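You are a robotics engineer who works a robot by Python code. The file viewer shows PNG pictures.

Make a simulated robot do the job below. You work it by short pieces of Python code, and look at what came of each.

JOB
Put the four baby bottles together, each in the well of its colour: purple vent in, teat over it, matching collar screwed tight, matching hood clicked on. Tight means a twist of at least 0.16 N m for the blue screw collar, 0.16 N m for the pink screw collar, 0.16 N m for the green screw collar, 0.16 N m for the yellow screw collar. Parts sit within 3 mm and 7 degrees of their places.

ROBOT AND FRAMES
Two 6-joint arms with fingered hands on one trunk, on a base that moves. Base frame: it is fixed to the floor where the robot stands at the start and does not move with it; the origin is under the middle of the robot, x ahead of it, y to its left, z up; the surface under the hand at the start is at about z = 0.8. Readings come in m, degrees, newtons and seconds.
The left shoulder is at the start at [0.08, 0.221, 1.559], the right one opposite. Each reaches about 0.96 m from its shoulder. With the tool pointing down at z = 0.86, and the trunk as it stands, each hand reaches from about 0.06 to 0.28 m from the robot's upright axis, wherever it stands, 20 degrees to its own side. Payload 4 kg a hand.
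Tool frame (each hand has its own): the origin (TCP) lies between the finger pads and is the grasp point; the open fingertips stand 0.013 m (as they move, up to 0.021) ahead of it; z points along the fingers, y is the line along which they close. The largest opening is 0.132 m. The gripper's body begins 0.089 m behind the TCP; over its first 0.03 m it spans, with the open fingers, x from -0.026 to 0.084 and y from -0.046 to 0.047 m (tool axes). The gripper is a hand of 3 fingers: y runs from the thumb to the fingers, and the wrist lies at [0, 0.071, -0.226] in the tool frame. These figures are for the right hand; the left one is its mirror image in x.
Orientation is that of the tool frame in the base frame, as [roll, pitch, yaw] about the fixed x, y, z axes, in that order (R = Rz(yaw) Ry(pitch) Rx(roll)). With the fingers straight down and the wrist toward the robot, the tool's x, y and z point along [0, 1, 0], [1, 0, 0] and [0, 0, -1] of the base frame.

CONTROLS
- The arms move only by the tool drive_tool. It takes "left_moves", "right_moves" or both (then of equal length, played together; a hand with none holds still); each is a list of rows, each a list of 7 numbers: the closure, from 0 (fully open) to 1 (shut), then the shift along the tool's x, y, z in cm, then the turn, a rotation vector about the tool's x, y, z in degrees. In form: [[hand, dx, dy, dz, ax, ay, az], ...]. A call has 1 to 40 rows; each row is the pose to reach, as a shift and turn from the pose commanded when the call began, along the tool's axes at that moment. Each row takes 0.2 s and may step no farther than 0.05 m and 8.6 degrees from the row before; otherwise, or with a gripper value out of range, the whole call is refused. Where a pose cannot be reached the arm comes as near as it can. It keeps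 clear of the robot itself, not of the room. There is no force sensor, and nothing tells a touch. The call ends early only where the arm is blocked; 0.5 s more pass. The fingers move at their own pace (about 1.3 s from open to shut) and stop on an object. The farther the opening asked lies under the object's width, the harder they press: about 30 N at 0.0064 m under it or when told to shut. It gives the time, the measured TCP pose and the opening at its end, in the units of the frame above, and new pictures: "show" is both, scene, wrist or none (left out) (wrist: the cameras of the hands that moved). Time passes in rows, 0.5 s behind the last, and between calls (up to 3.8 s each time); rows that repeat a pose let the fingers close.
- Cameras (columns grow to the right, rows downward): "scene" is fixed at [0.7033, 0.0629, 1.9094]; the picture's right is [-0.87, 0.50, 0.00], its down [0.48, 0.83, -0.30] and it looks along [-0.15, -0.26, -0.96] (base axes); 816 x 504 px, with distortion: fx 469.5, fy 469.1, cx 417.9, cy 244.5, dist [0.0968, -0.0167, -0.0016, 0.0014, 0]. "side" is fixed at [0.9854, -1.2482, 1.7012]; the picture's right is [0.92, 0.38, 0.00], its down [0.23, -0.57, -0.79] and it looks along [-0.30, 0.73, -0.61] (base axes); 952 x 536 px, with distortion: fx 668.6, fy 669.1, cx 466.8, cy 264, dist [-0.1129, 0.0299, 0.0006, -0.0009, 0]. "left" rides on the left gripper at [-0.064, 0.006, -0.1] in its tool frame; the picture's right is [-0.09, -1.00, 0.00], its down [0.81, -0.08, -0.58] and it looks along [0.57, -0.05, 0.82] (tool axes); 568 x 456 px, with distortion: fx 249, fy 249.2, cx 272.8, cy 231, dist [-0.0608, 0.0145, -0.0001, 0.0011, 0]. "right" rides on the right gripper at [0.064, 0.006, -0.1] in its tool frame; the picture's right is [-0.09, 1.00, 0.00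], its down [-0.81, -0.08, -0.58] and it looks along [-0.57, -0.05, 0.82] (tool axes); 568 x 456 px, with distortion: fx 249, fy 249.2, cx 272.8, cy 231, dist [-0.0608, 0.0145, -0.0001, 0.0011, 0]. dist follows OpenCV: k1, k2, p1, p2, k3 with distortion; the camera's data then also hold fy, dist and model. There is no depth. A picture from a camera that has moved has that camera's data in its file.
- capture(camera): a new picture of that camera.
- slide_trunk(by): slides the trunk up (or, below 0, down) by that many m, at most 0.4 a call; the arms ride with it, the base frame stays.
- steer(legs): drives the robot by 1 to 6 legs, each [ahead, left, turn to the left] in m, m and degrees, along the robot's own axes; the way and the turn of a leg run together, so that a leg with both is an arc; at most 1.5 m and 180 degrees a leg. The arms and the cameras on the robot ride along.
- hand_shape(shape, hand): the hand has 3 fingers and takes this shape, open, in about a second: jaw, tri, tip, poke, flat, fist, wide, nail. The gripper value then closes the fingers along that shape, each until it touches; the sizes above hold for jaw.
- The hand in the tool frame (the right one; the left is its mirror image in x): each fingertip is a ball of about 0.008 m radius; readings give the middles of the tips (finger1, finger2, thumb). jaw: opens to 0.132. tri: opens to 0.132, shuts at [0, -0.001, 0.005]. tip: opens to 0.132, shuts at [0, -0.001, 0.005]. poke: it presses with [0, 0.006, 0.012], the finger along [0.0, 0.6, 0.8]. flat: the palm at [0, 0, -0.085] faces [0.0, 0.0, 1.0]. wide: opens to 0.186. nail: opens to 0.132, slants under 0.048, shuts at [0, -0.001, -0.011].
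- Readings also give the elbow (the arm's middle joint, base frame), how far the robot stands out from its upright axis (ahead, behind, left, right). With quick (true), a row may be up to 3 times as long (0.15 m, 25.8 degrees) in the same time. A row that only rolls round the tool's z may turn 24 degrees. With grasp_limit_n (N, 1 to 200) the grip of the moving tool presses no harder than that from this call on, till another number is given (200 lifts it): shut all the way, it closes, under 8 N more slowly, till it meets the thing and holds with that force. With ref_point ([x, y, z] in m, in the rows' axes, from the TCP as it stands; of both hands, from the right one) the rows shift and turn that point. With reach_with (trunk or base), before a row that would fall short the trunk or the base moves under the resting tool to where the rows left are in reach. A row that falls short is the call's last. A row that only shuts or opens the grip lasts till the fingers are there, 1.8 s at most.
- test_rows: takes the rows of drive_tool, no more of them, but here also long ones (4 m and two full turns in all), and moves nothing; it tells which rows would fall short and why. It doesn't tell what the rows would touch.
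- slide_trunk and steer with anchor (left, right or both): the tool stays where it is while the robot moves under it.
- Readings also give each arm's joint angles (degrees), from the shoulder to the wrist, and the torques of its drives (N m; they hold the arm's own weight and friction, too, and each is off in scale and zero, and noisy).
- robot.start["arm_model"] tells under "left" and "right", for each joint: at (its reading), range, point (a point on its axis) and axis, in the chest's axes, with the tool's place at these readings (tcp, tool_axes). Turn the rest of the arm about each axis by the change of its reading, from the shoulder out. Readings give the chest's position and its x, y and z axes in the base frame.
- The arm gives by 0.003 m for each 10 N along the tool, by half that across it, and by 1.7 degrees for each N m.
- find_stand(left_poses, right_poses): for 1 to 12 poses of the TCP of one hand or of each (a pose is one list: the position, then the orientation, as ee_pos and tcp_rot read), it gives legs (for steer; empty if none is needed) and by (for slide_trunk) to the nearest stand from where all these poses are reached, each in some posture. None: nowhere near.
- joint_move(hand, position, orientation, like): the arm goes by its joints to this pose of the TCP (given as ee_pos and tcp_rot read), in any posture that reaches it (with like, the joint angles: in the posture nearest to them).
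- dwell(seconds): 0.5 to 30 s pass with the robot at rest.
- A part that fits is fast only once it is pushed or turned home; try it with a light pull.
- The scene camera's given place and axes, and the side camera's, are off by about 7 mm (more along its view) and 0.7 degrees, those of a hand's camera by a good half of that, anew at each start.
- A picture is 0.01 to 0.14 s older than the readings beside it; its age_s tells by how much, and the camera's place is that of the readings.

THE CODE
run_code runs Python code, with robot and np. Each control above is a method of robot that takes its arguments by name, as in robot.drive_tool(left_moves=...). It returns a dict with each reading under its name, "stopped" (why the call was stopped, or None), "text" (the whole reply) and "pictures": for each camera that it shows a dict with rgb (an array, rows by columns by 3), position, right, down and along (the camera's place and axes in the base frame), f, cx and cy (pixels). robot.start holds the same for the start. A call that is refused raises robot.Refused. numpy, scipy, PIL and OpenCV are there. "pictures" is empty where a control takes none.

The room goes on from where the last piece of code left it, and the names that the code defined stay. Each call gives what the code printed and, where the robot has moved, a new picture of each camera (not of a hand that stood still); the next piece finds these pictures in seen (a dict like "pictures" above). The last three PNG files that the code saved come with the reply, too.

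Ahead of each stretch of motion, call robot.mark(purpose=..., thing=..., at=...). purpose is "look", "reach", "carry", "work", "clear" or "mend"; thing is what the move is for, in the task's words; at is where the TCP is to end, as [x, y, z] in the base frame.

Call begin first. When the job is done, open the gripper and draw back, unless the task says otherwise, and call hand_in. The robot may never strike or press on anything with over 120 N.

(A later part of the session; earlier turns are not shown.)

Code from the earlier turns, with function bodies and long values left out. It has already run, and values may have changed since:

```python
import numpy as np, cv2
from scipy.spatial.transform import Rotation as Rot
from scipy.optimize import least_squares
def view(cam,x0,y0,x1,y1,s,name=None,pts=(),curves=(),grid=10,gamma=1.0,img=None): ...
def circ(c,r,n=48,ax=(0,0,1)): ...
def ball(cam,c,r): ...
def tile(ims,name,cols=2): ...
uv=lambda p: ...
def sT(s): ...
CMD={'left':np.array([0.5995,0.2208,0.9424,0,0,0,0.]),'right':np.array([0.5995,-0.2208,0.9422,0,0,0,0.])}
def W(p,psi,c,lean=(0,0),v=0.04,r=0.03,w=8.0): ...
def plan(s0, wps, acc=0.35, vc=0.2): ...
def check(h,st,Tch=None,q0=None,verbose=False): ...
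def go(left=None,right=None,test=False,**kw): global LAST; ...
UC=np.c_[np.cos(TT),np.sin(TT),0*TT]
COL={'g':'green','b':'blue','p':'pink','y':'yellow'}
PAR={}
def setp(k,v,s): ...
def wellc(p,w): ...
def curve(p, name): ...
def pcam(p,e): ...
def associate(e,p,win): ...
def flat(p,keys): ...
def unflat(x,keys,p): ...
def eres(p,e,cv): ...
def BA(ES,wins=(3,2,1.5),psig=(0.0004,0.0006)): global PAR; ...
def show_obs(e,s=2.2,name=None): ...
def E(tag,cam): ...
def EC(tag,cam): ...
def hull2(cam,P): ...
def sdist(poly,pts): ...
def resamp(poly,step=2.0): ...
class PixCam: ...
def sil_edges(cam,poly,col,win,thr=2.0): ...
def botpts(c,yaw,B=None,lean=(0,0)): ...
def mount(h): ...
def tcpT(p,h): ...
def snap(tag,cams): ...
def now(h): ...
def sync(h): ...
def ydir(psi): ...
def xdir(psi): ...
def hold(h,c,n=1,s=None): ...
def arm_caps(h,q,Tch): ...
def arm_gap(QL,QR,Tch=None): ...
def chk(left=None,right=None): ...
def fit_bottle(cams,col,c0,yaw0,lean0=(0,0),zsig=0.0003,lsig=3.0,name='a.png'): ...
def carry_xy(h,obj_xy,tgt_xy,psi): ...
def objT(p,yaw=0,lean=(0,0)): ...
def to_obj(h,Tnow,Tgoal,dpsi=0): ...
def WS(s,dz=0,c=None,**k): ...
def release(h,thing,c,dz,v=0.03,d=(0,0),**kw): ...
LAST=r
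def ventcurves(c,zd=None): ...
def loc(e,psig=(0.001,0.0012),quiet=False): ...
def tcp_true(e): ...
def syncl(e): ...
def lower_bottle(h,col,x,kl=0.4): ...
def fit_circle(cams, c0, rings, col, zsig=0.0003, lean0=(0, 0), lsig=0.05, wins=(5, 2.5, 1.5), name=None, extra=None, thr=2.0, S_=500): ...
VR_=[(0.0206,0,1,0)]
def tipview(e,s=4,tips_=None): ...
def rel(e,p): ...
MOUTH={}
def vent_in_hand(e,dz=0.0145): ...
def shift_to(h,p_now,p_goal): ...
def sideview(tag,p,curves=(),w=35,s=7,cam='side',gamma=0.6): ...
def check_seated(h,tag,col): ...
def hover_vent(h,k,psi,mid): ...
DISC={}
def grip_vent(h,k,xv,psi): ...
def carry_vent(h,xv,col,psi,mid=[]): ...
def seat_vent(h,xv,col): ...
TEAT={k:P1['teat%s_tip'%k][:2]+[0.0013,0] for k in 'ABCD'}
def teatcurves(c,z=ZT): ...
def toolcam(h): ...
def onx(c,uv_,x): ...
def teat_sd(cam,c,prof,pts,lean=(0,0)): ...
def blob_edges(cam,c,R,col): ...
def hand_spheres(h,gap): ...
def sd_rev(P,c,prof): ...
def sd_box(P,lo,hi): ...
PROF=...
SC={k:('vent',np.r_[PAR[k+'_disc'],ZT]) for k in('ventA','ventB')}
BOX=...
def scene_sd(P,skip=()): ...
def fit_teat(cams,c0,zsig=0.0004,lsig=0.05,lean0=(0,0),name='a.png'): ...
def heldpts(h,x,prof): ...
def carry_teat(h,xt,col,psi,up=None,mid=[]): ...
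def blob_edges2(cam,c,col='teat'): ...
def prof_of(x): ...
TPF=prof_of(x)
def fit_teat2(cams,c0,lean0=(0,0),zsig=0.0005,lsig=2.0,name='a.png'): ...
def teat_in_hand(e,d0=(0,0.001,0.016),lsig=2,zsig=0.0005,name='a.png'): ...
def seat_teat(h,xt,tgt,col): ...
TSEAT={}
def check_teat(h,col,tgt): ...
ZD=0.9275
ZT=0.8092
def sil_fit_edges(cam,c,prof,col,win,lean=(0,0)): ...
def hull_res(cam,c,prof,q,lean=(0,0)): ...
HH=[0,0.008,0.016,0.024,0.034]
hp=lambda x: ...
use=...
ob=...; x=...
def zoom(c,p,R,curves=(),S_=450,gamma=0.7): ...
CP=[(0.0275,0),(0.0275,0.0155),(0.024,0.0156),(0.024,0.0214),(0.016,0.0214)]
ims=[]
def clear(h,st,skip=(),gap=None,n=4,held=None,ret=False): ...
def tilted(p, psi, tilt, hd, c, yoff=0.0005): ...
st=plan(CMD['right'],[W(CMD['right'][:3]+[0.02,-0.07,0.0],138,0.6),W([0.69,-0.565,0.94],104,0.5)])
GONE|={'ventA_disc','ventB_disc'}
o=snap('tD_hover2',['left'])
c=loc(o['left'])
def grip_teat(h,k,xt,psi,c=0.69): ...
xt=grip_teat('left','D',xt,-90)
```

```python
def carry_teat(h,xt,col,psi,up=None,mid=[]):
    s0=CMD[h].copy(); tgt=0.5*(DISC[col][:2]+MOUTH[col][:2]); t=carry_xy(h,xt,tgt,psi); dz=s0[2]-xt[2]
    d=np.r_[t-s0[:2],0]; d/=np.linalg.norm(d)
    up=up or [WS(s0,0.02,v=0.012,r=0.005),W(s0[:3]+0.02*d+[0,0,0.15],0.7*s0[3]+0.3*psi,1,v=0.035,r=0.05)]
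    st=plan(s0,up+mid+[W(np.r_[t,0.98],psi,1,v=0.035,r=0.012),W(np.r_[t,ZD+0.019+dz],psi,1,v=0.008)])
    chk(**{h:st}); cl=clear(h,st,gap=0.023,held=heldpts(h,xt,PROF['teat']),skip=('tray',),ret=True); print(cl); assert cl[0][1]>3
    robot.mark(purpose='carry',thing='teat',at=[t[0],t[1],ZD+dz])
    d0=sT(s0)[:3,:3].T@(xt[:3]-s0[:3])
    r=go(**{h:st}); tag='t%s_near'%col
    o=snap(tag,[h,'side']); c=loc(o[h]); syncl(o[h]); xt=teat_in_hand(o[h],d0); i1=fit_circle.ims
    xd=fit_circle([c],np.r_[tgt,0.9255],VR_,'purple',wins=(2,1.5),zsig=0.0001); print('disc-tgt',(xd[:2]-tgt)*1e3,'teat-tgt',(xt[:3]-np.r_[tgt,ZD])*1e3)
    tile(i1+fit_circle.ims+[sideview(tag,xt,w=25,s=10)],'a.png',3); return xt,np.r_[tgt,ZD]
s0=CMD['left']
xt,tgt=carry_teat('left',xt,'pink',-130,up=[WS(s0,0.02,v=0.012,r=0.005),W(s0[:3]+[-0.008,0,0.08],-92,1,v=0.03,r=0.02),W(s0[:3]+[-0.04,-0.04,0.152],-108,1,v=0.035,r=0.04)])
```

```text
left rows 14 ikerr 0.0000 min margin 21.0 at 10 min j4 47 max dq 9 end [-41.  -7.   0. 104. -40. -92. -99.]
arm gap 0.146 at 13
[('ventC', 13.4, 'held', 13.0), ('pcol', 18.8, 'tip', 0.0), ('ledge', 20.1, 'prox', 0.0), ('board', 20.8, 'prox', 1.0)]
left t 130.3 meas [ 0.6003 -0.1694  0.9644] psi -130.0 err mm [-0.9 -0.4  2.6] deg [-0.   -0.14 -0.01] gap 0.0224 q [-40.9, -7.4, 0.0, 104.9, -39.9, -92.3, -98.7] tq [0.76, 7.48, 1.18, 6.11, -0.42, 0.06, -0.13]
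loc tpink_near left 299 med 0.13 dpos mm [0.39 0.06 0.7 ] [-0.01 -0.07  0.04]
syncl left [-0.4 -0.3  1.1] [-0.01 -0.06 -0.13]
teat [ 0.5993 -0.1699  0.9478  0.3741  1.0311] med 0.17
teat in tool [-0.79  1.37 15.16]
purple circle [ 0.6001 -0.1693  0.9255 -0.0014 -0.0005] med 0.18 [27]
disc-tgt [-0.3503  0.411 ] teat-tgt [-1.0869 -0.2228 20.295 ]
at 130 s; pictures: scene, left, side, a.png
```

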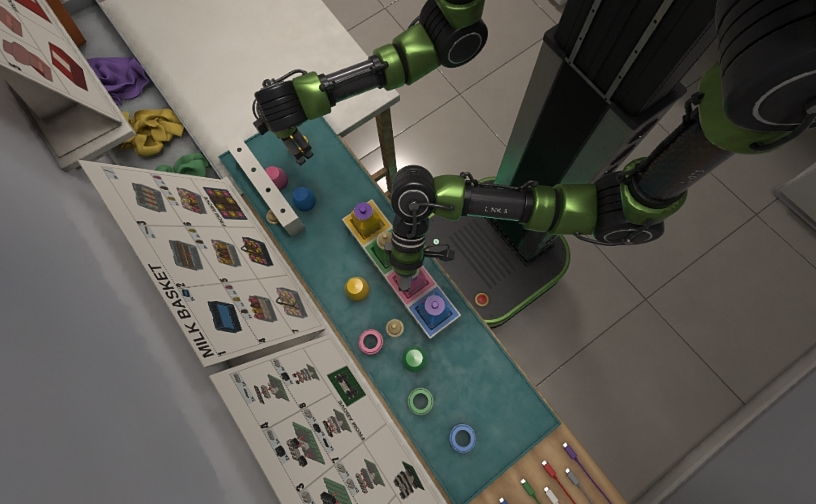

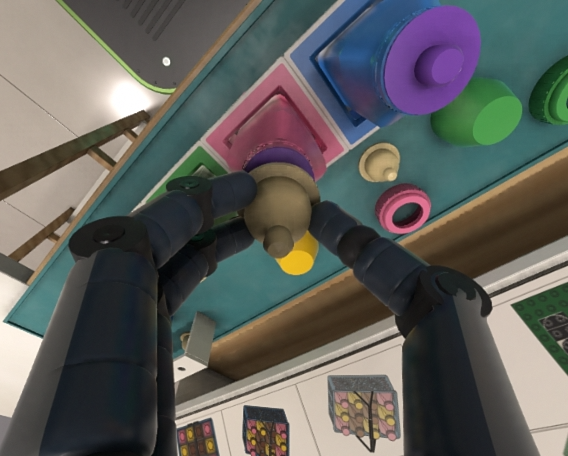

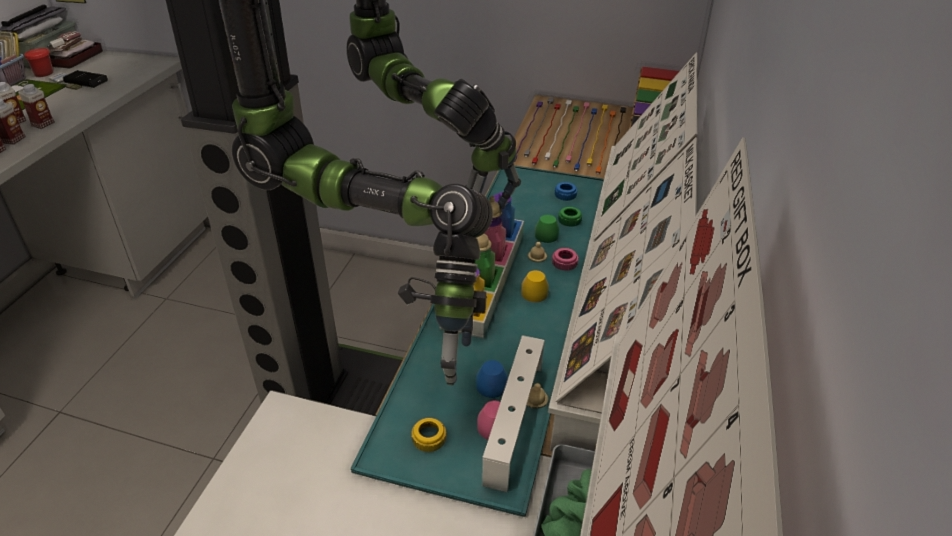

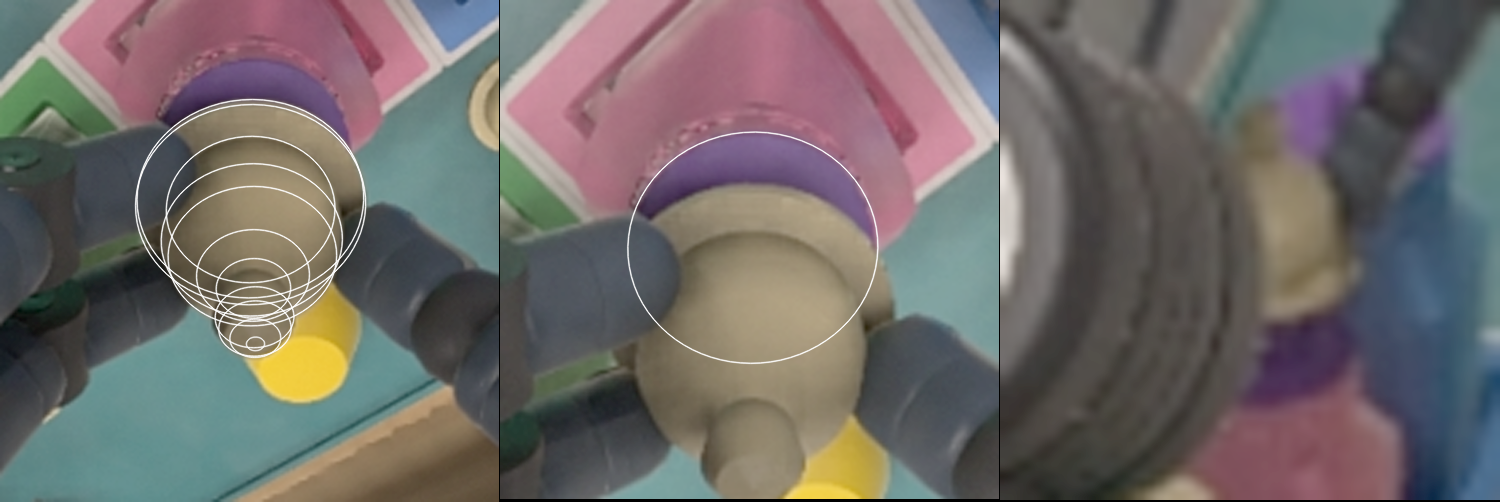

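```python
xt=seat_teat('left',xt,tgt,'pink')
assert np.linalg.norm(xt[:2]-tgt[:2])<0.0018 and xt[2]-tgt[2]<0.0015
release('left','teat',0.68,0.046,v=0.02)
check_teat('left','pink',tgt)
psi=-74; g=np.r_[TEAT['C'],0.826]-0.0012*ydir(psi)
stC=plan(CMD['left'],[W(CMD['left'][:3]+[0.04,0.03,0.002],-118,0.69),W(g+[0,0,0.12],-84,0.69,r=0.03),W(g+[0,0,0.04],psi,0.69,v=0.018)])
chk(left=stC); clear('left',np.r_[stC,[np.r_[g,psi,0,0,0.69]]],skip=('teatC','tray'))
```

```text
left t 131.9 meas [ 0.6019 -0.1687  0.9435] psi -130.0 err mm [0.  0.4 1.8] deg [ 0.   -0.14  0.04] gap 0.0225 q [-40.6, -7.4, 0.0, 101.4, -39.8, -89.5, -96.6] tq [0.33, 5.48, 0.86, 6.13, -0.31, -0.07, -0.09]
loc tpink_on left 283 med 0.15 dpos mm [-0.04 -0.55  1.26] [-0.02 -0.06 -0.03]
syncl left [0.2 0.3 0.9] [ 0.02 -0.09  0.06]
teat [ 0.601  -0.1693  0.9274  0.1088  0.6805] med 0.15
teat in tool [-0.53  1.09 15.08]
teat-tgt [ 0.5718  0.3622 -0.0564]
left t 134.3 meas [ 0.602  -0.1685  0.9878] psi -130.0 err mm [-0.1  0.3 -0.7] deg [-0.02  0.01  0.06] gap 0.0415 q [-40.7, -7.2, 0.0, 108.8, -40.0, -95.4, -101.4] tq [0.99, 7.77, 1.34, 6.42, -0.41, -0.02, -0.11]
loc tpink_done left 408 med 0.15 dpos mm [-0.13 -1.33  0.15] [ 0.03 -0.01  0.05]
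syncl left [-0.4 -0.5 -1.2] [-0.03  0.08 -0.02]
teat [ 0.6001 -0.1697  0.9272 -0.2175  0.1073] med 0.06
seated teat-tgt [-0.2995 -0.0158 -0.2592]
left rows 12 ikerr 0.0000 min margin 9.0 at 6 min j4 65 max dq 6 end [ -23.   13.    0.   65.  -33. -100.  -56.]
arm gap 0.154 at 0
clear left [('ghood', 7.8, 'mid', 12.0), ('teat_pink', 10.5, 'tip', 1.5), ('bluebot', 12.7, 'cam', 12.0), ('pinkbot', 13.0, 'cam', 12.0)]
at 134 s; pictures: scene, left, side, a.png, b.png
```

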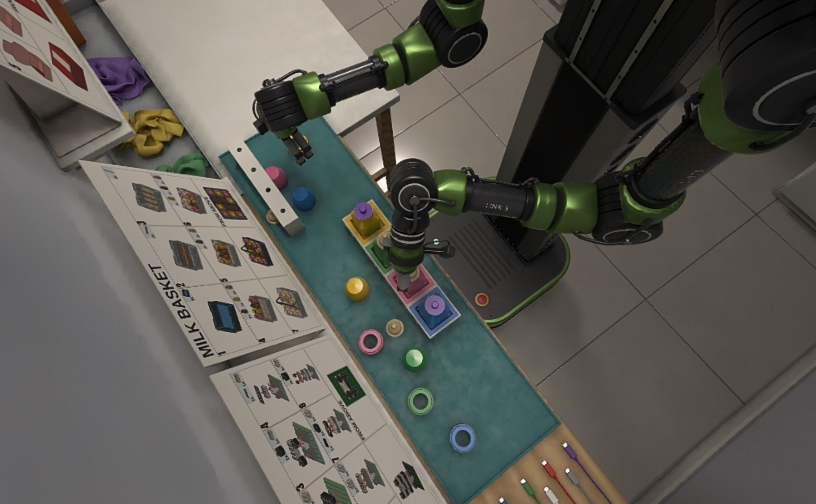

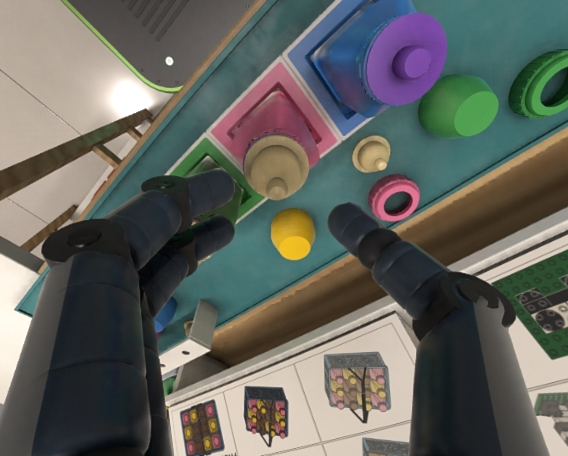

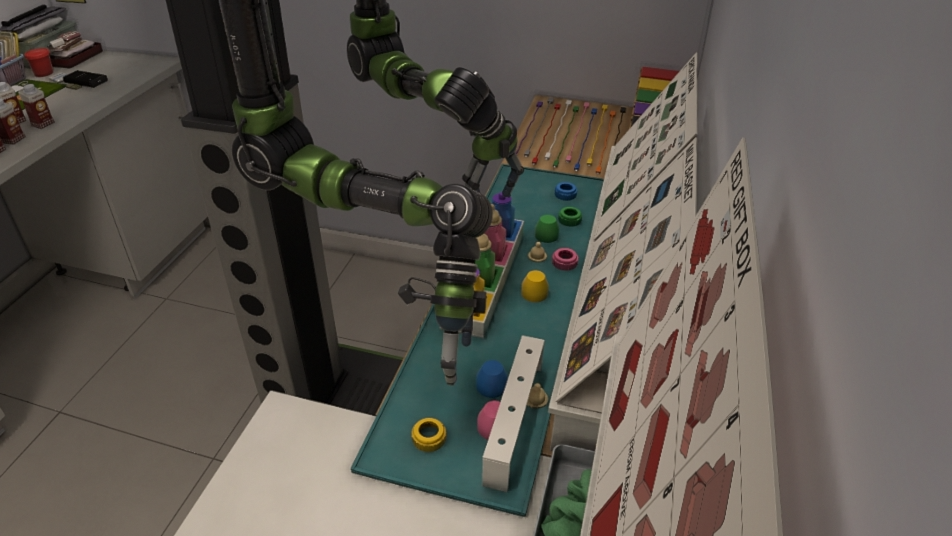

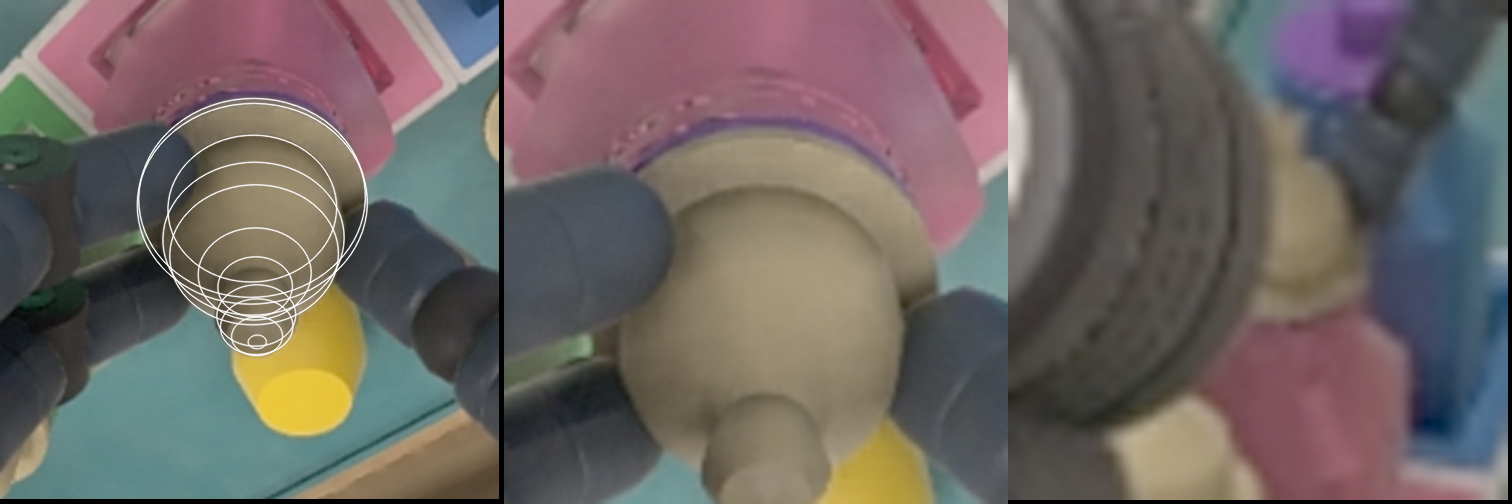

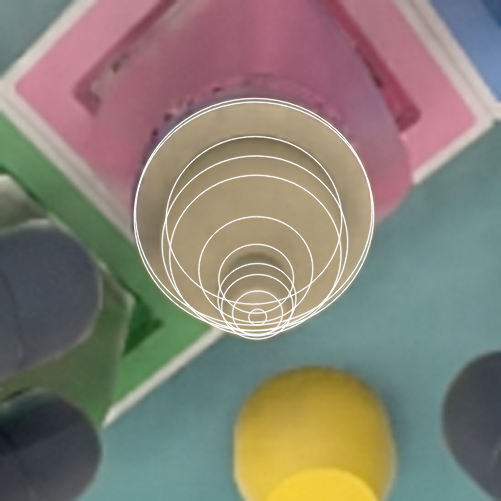

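```python
robot.mark(purpose='reach',thing='teat',at=g.tolist())
r=go(left=stC)
o=snap('tC_hover',['left','scene']); c=loc(o['left']); syncl(o['left'])
xt=fit_teat2([c],np.r_[TEAT['C'],ZT],zsig=0.0003,lsig=0.05); print(rel(o['left'],xt)); i1=fit_circle.ims
P,rr,tg=hand_spheres('left',0.041); T=sT(CMD['left']); P=P@T[:3,:3].T+T[:3,3]; cs=EC('tC_hover','scene')
tile(i1+[sideview('tC_hover',CMD['left'][:3]+[-0.04,-0.02,0.08],[ball(cs,p,r_) for p,r_,t in zip(P,rr,tg) if t=='cam'],w=45,s=7,cam='scene')],'a.png')
```

```text
left t 137.3 meas [ 0.6855 -0.0959  0.8665] psi -74.1 err mm [1.4 2.4 0.5] deg [-0.1  -0.07 -0.12] gap 0.0415 q [-23.4, 12.1, 0.0, 66.2, -33.2, -100.9, -56.4] tq [0.05, 14.13, 0.96, 5.68, -0.31, -0.37, -0.01]
loc tC_hover left 172 med 0.18 dpos mm [-0.23 -1.   -0.39] [0.01 0.06 0.01]
syncl left [1.3 0.9 0.7] [-0.11 -0.03 -0.01]
teat [ 0.6841 -0.0995  0.8094  0.0021 -0.0023] med 0.06
[-1.81  1.64 57.3 ]
at 137 s; pictures: scene, left, side, a.png
```

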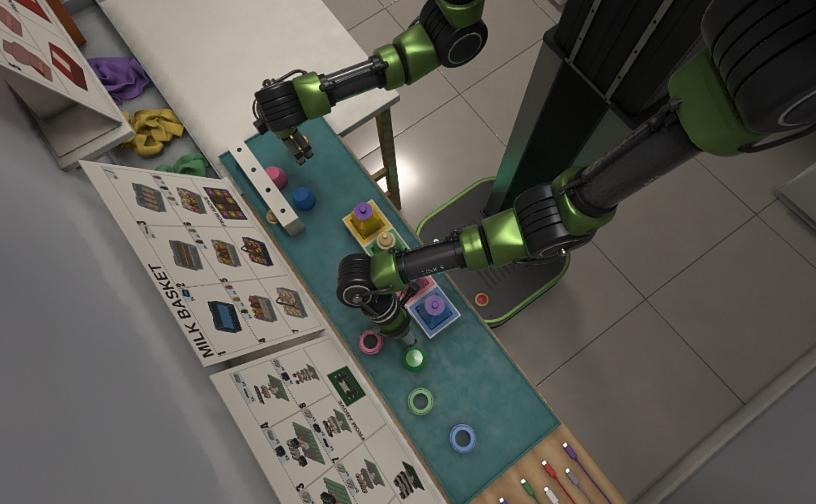

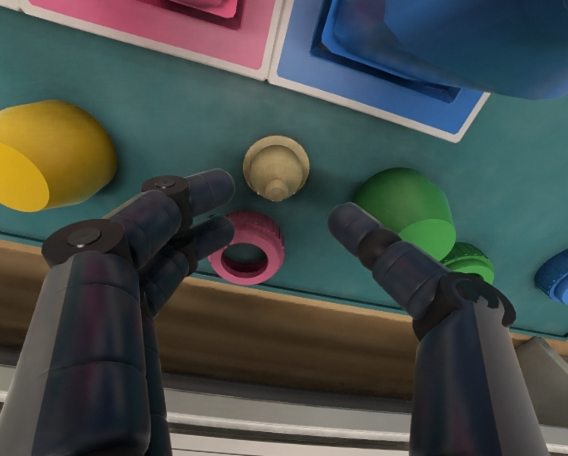

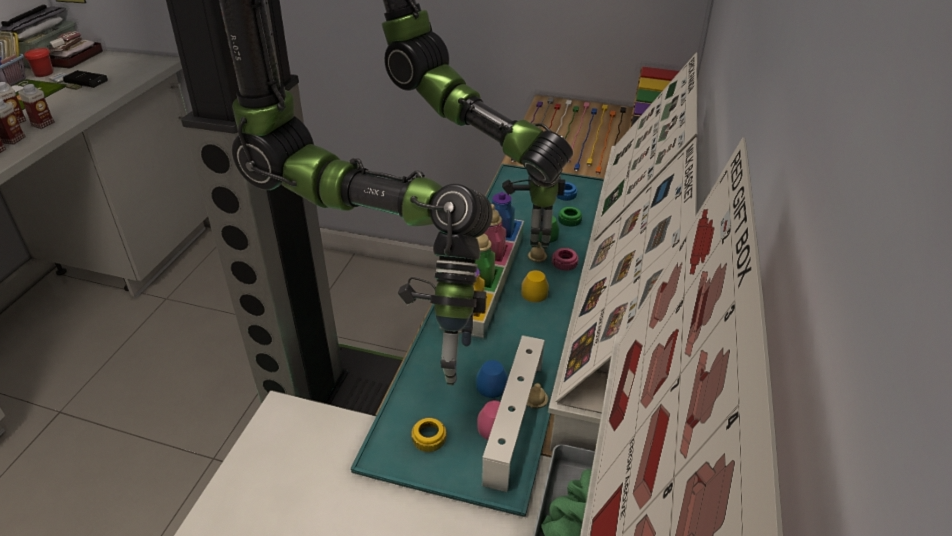

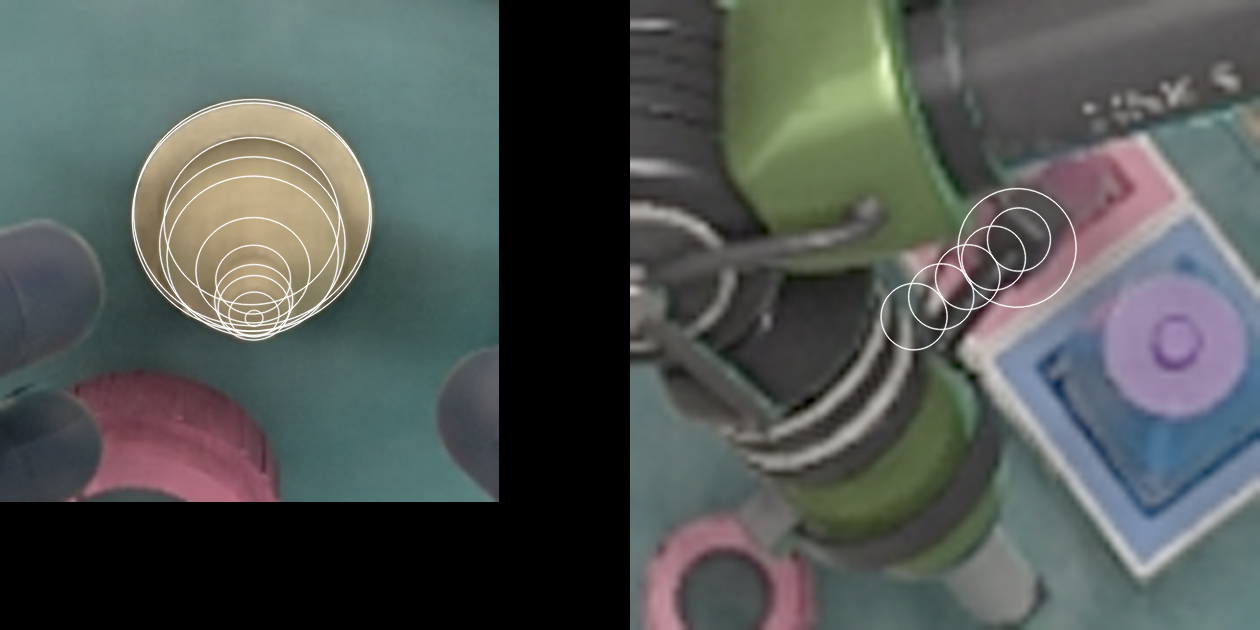

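```python
xt=grip_teat('left','C',xt,-74)
assert 0.019<LAST['left_finger_gap']<0.028
s0=CMD['left']
xt,tgt=carry_teat('left',xt,'blue',-116,up=[WS(s0,0.02,v=0.012,r=0.005),W(s0[:3]+[0,0,0.07],-75,1,v=0.03,r=0.02),W(s0[:3]+[-0.01,0.002,0.155],-98,1,v=0.035,r=0.03)])
```

```text
left rows 5 ikerr 0.0000 min margin 16.3 at 0 min j4 53 max dq 3 end [-24.  16.   0.  53. -32. -93. -51.]
clear left [('ghood', 8.0, 'mid', 4.0), ('bluebot', 12.6, 'cam', 4.0), ('pinkbot', 12.9, 'cam', 4.0), ('teat_pink', 13.1, 'cam', 4.0)]
left t 140.1 meas [ 0.6828 -0.0973  0.8267] psi -74.1 err mm [-1.   1.1  0.5] deg [-0.1  -0.07 -0.12] gap 0.0211 q [-23.7, 14.7, 0.0, 55.2, -32.5, -93.9, -51.6] tq [-0.59, 12.7, 1.53, 5.37, -0.3, -0.4, -0.05]
[[-0.0119, 0.0193, 0.0046], [0.0117, 0.0208, 0.0065], [-0.0007, -0.0195, 0.0043]]
loc tC_grip left 175 med 0.17 dpos mm [ 0.37 -0.48 -0.2 ] [-0.01  0.05  0.02]
syncl left [-2.1 -0.1 -0.9] [-0.09 -0.04  0.04]
teat [ 0.6835 -0.0995  0.8096  0.5634  1.3827] med 0.16
teat in tool [ 1.52  1.46 15.78]
left rows 12 ikerr 0.0000 min margin 9.6 at 4 min j4 57 max dq 9 end [-28. -12.   0. 109. -40. -92. -98.]
arm gap 0.200 at 4
[('ventD', 14.0, 'held', 11.0), ('teat_pink', 15.0, 'cam', 0.0), ('pcol', 15.3, 'held', 0.0), ('bluebot', 15.7, 'cam', 0.0)]
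left t 143.0 meas [ 0.5916 -0.0807  0.964 ] psi -116.0 err mm [ 1.6 -0.6  1.7] deg [ 0.    0.14 -0.18] gap 0.0211 q [-28.1, -12.4, 0.0, 109.6, -40.2, -92.9, -97.4] tq [-0.49, 5.1, 0.91, 6.89, -0.46, 0.16, -0.08]
loc tblue_near left 467 med 0.12 dpos mm [ 0.31 -0.51 -0.02] [ 0.01 -0.02  0.02]
syncl left [ 1.8 -1.5  1.5] [ 0.12  0.14 -0.18]
teat [ 0.592  -0.0838  0.9481  1.008   0.9725] med 0.18
teat in tool [ 1.1   1.97 15.74]
purple circle [ 0.5908 -0.0818  0.9255 -0.0007  0.0002] med 0.21 [28]
disc-tgt [0.0906 0.2881] teat-tgt [ 1.257  -1.7229 20.5696]
at 143 s; pictures: scene, left, side, a.png
```

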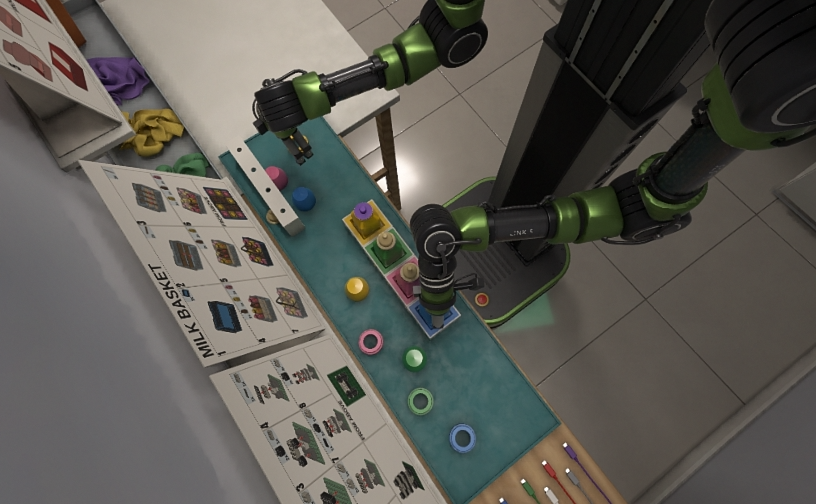

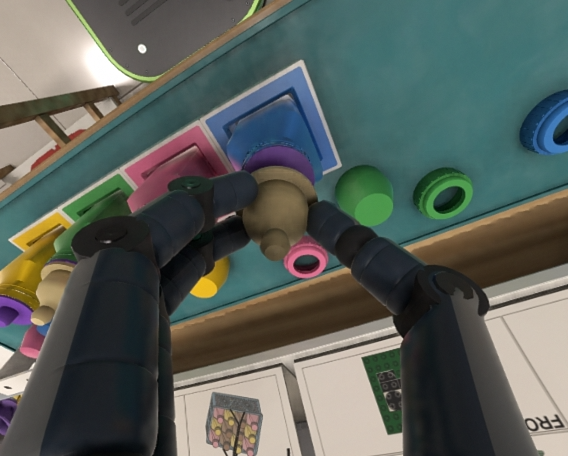

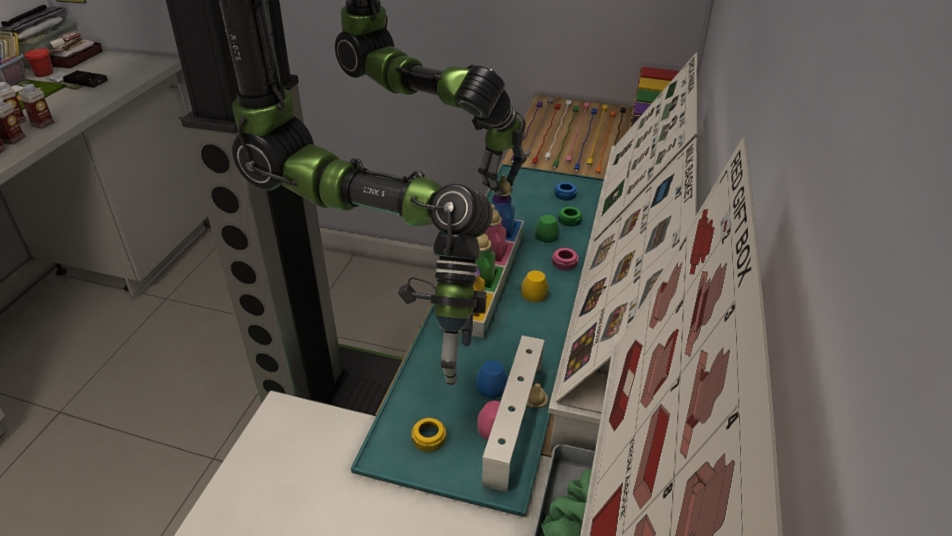

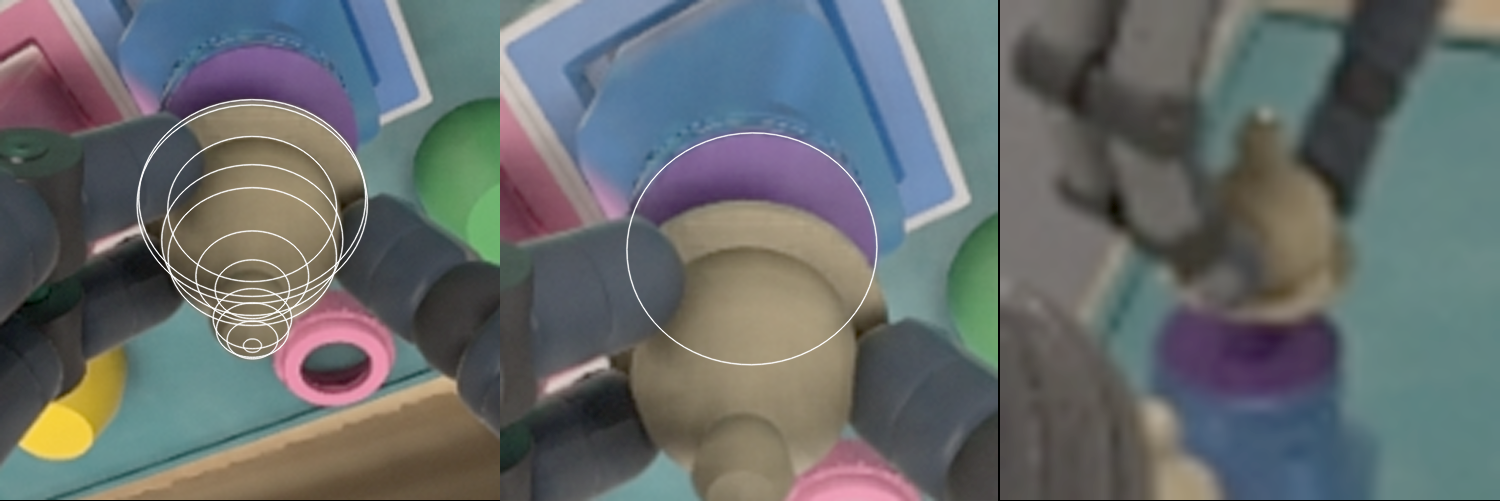

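```python
xt=seat_teat('left',xt,tgt,'blue')
assert np.linalg.norm(xt[:2]-tgt[:2])<0.0018 and xt[2]-tgt[2]<0.0015
release('left','teat',0.66,0.046,v=0.02)
check_teat('left','blue',tgt)
CR=[(0.0159,0.0214,-1,-1),(0.0239,0.0214,1,1)]; CX=[(0.0276,0),(0.0276,0.0155)]
def hover_col(h,k,psi,mid):
    g=np.r_[PAR[k+'col'],ZT+0.0148]-0.0005*ydir(psi)
    st=plan(CMD[h],mid+[W(g+[0,0,0.09],psi,0.47,r=0.04),W(g+[0,0,0.03],psi,0.47,v=0.016)])
    chk(**{h:st}); cl=clear(h,np.r_[st,[np.r_[g,psi,0,0,0.47]]],skip=(k+'col','tray'),ret=True); print(cl); assert cl[0][1]>3
    robot.mark(purpose='reach',thing=COL[k]+' screw collar',at=g.tolist())
    r=go(**{h:st}); o=snap(k+'col_hover',[h]); c=loc(o[h]); syncl(o[h])
    x=fit_circle([c],np.r_[PAR[k+'col'],ZT],CR,COL[k],extra=CX,name='a.png',wins=(3,1.5)); print(PAR[k+'col'],rel(o[h],x)); return x
psi=-98
xc=hover_col('left','b',psi,[W(CMD['left'][:3]+[0.015,0.06,0.0],-113,0.6)])
```

```text
left t 144.6 meas [ 0.5905 -0.0775  0.9445] psi -115.7 err mm [-0.   2.3  2.3] deg [ 0.18 -0.05 -0.09] gap 0.0211 q [-27.7, -12.8, 0.0, 106.5, -40.1, -90.0, -95.4] tq [-0.27, 4.9, 1.14, 5.6, -0.28, 0.23, 0.0]
loc tblue_on left 432 med 0.12 dpos mm [-0.03 -0.35  0.15] [-0.01 -0.04 -0.01]
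syncl left [-1.2  0.7  0.9] [ 0.07  0.01 -0.04]
teat [ 0.5897 -0.0814  0.9275  0.4886  1.0618] med 0.15
teat in tool [ 1.23  1.93 15.63]
teat-tgt [-1.0402  0.6909 -0.0087]
left t 147.1 meas [ 0.5912 -0.0775  0.987 ] psi -115.7 err mm [ 1.9  1.6 -2.1] deg [ 0.12 -0.05 -0.05] gap 0.0445 q [-27.6, -12.6, 0.0, 113.7, -40.3, -95.7, -100.4] tq [0.41, 6.43, 1.14, 7.39, -0.42, -0.02, -0.15]
loc tblue_done left 465 med 0.13 dpos mm [-0.1  -1.17  0.31] [-0.01 -0.03 -0.  ]
syncl left [ 1.   0.8 -1.4] [-0.02 -0.03  0.02]
teat [ 0.5898 -0.0815  0.9277 -0.3096  0.1086] med 0.05
seated teat-tgt [-0.8742  0.5982  0.1906]
left rows 13 ikerr 0.0000 min margin 20.8 at 0 min j4 70 max dq 7 end [  14.    7.    0.   70.  -40.  -62. -103.]
arm gap 0.240 at 0
[('teat_blue', 10.3, 'tip', 1.0), ('gcol', 31.2, 'tip', 13.0), ('ventD', 37.2, 'tip', 1.0), ('bluebot', 47.8, 'tip', 1.5)]
left t 150.3 meas [0.6714 0.1731 0.8539] psi -97.9 err mm [-1.  -1.2 -0.1] deg [0.1 0.  0. ] gap 0.0693 q [13.6, 6.1, 0.0, 71.6, -39.8, -62.9, -103.5] tq [-0.63, 11.69, 1.55, 6.35, -0.4, 0.09, -0.11]
loc bcol_hover left 93 med 0.32 dpos mm [-0.13  0.    0.44] [0. 0. 0.]
syncl left [-0.4 -1.  -0.9] [ 0.11 -0.07  0.03]
blue circle [ 0.6726  0.1737  0.8091 -0.      0.0051] med 0.42 [68, 68]
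[0.6723 0.1738] [ 0.59 -0.49 43.97]
at 150 s; pictures: scene, left, side, b.png, a.png
```

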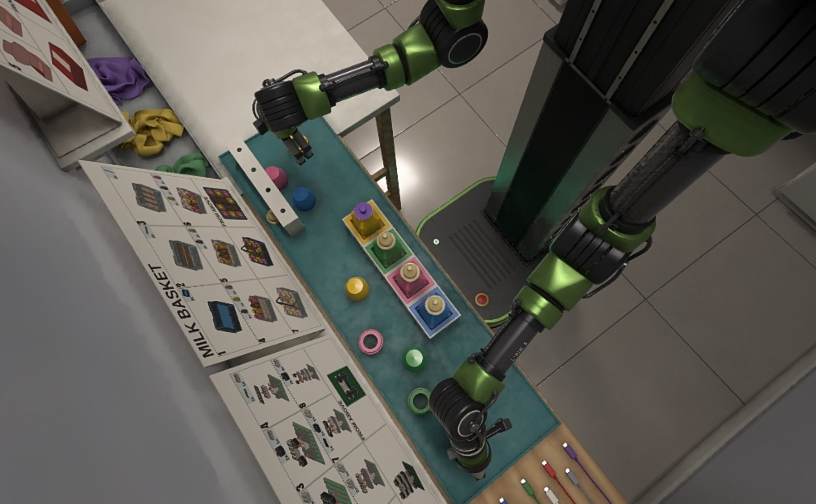

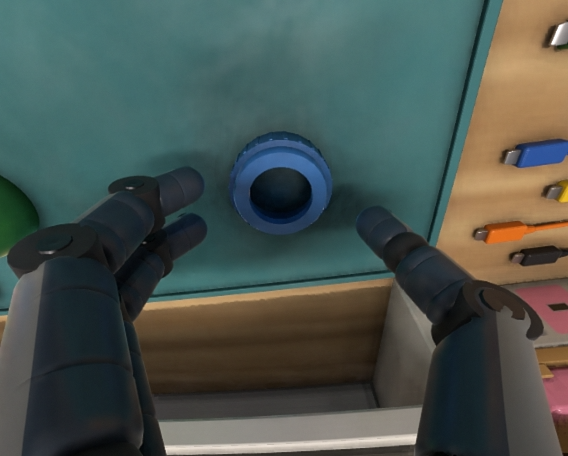

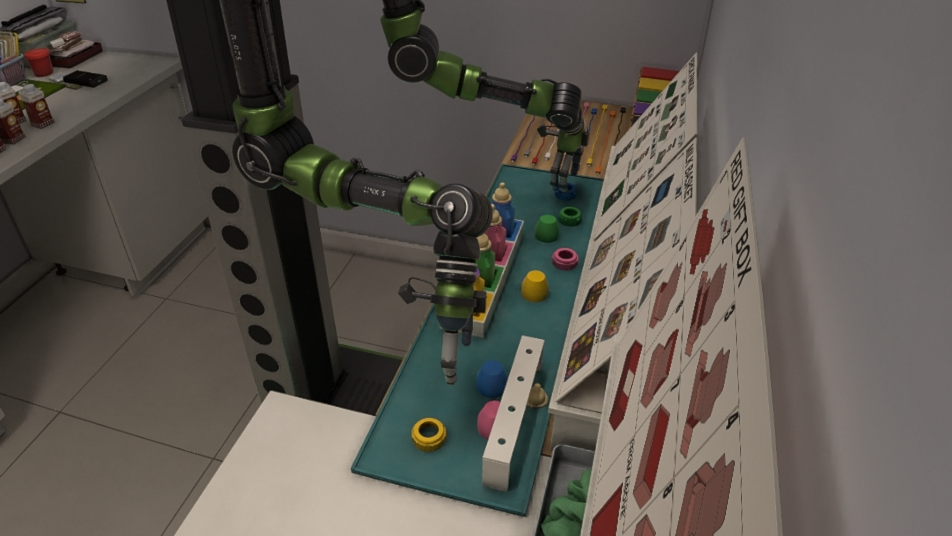

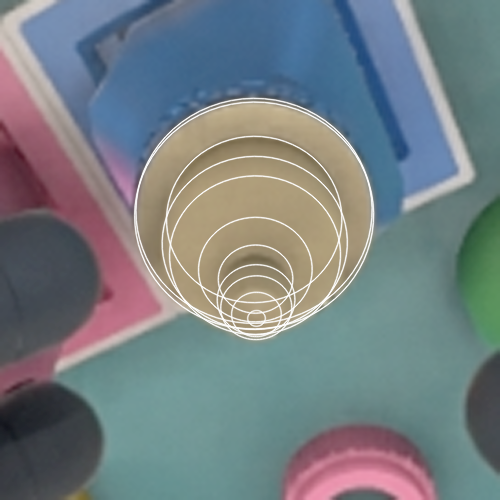

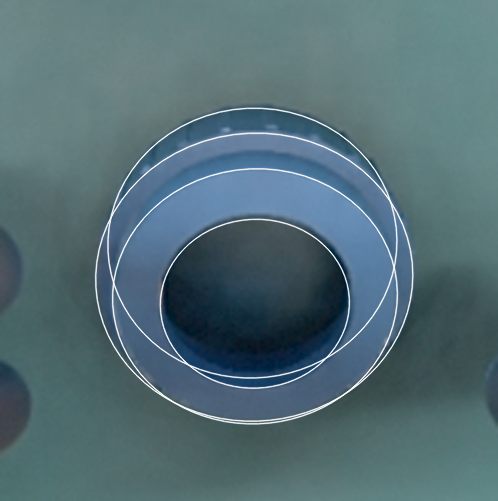

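```python
CR=[(0.0161,0.0214,-1,-1),(0.0238,0.0214,1,1)]
def col_in_hand(e,col,d0,zsig=0.0005,lsig=2,name='a.png'):
    T=tcp_true(e); c0=T[:3,:3]@np.array(d0)+T[:3,3]
    x=fit_circle([pcam(PAR,e)],c0,CR,col,extra=CX,zsig=zsig,lsig=lsig,name=name,wins=(4,2,1.5)); print('collar in tool',rel(e,x)); return x
def inhand(h,x): return sT(CMD[h])[:3,:3].T@(x[:3]-CMD[h][:3])
def grip_col(h,k,xc,psi):
    g=np.r_[xc[:2],xc[2]+0.0153]-0.0005*ydir(psi)
    st=plan(CMD[h],[W(g+[0,0,0.012],psi,0.5,v=0.014,r=0.003),W(g,psi,0.5,v=0.006)]); check(h,st); clear(h,st,skip=(k+'col','tray'))
    r=go(**{h:np.r_[st,hold(h,1,1,st[-1])]},grasp_limit_n=9); print(r[h+'_fingertips'])
    o=snap(k+'col_grip',[h]); GONE.add(k+'col'); loc(o[h]); syncl(o[h]); SC.pop(k+'col')
    return col_in_hand(o[h],COL[k],inhand(h,xc),name='b.png')
def carry_col(h,xc,col,psi,up=None,mid=[]):
    s0=CMD[h].copy(); tgt=TSEAT[col][:2]*0.5+0.25*(DISC[col][:2]+MOUTH[col][:2]); t=carry_xy(h,xc,tgt,psi); dz=s0[2]-xc[2]
    d=np.r_[t-s0[:2],0]; d/=np.linalg.norm(d)
    up=up or [WS(s0,0.02,v=0.012,r=0.005),W(s0[:3]+0.03*d+[0,0,0.175],0.6*s0[3]+0.4*psi,1,v=0.035,r=0.05)]
    st=plan(s0,up+mid+[W(np.r_[t,0.985+dz],psi,1,v=0.035,r=0.01),W(np.r_[t,0.946+dz],psi,1,v=0.01)])
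    chk(**{h:st}); cl=clear(h,st,gap=0.051,held=heldpts(h,xc,[(0.0276,0),(0.0276,0.015)]),skip=('tray',),ret=True); print(cl); assert cl[0][1]>3
    robot.mark(purpose='carry',thing=col+' screw collar',at=[t[0],t[1],0.92+dz])
    d0=inhand(h,xc)
    r=go(**{h:st}); tag='c%s_near'%col
    o=snap(tag,[h,'side']); c=loc(o[h]); syncl(o[h]); xc=col_in_hand(o[h],col,d0); i1=fit_circle.ims; print('collar-tgt',(xc[:2]-tgt)*1e3)
    tile(i1+[zoom(c,xc[:3],0.04,[circ(TSEAT[col][:3]+[0,0,z],r_) for r_,z in TPF],S_=500),sideview(tag,xc,w=25,s=10)],'a.png',3); return xc,tgt
xc=grip_col('left','b',xc,psi)
assert 0.045<LAST['left_finger_gap']<0.056
xc,tgt=carry_col('left',xc,'blue',-104)
```

```text
left rows 4 ikerr 0.0000 min margin 53.8 at 0 min j4 62 max dq 2 end [ 14.   9.   0.  62. -42. -58. -99.]
clear left [('gcol', 32.1, 'tip', 3.0), ('ledge', 61.5, 'palm', 3.0), ('board', 63.4, 'prox', 2.0), ('ghood', 102.1, 'tip', 3.0)]
left t 152.8 meas [0.6736 0.1753 0.8253] psi -98.0 err mm [0.9 1.1 0.9] deg [0. 0. 0.] gap 0.0488 q [13.8, 8.2, 0.0, 63.7, -41.8, -58.5, -99.4] tq [0.66, 12.34, 1.24, 6.06, -0.29, 0.08, -0.03]
[[-0.0132, 0.0327, 0.0046], [0.0121, 0.0324, 0.0046], [-0.0001, -0.0323, 0.0032]]
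loc bcol_grip left 0 med 0.00 dpos mm [0. 0. 0.] [0. 0. 0.]
syncl left [-0.8  0.7 -0.1] [-0.01 -0.01  0.01]
blue circle [ 0.6725  0.1743  0.8094  0.7676 -0.3594] med 0.38 [73, 72]
collar in tool [ 0.59  0.49 14.95]
left rows 18 ikerr 0.0000 min margin 10.5 at 13 min j4 65 max dq 8 end [ -28.  -10.    0.  107.  -40. -100.  -89.]
arm gap 0.221 at 17
[('teat_blue', 13.2, 'held', 17.0), ('ventD', 21.5, 'held', 17.0), ('bluebot', 22.2, 'held', 17.0), ('teat_pink', 31.9, 'tip', 17.0)]
left t 157.0 meas [ 0.5887 -0.081   0.9613] psi -104.0 err mm [-1.1  0.1  0.3] deg [0.   0.05 0.19] gap 0.0486 q [-28.0, -10.3, 0.0, 107.3, -40.3, -100.5, -88.5] tq [0.78, 6.26, 1.63, 6.07, -0.56, 0.02, -0.02]
loc cblue_near left 240 med 0.11 dpos mm [-0.68 -0.47  0.27] [0.01 0.03 0.05]
syncl left [-0.4 -0.8 -0.1] [-0.03  0.04  0.21]
blue circle [ 0.5902 -0.0826  0.9458  0.7638  0.0661] med 0.27 [58, 42]
collar in tool [ 0.98  0.39 15.05]
collar-tgt [-0.0459 -0.8201]
at 157 s; pictures: scene, left, side, b.png, a.png
```

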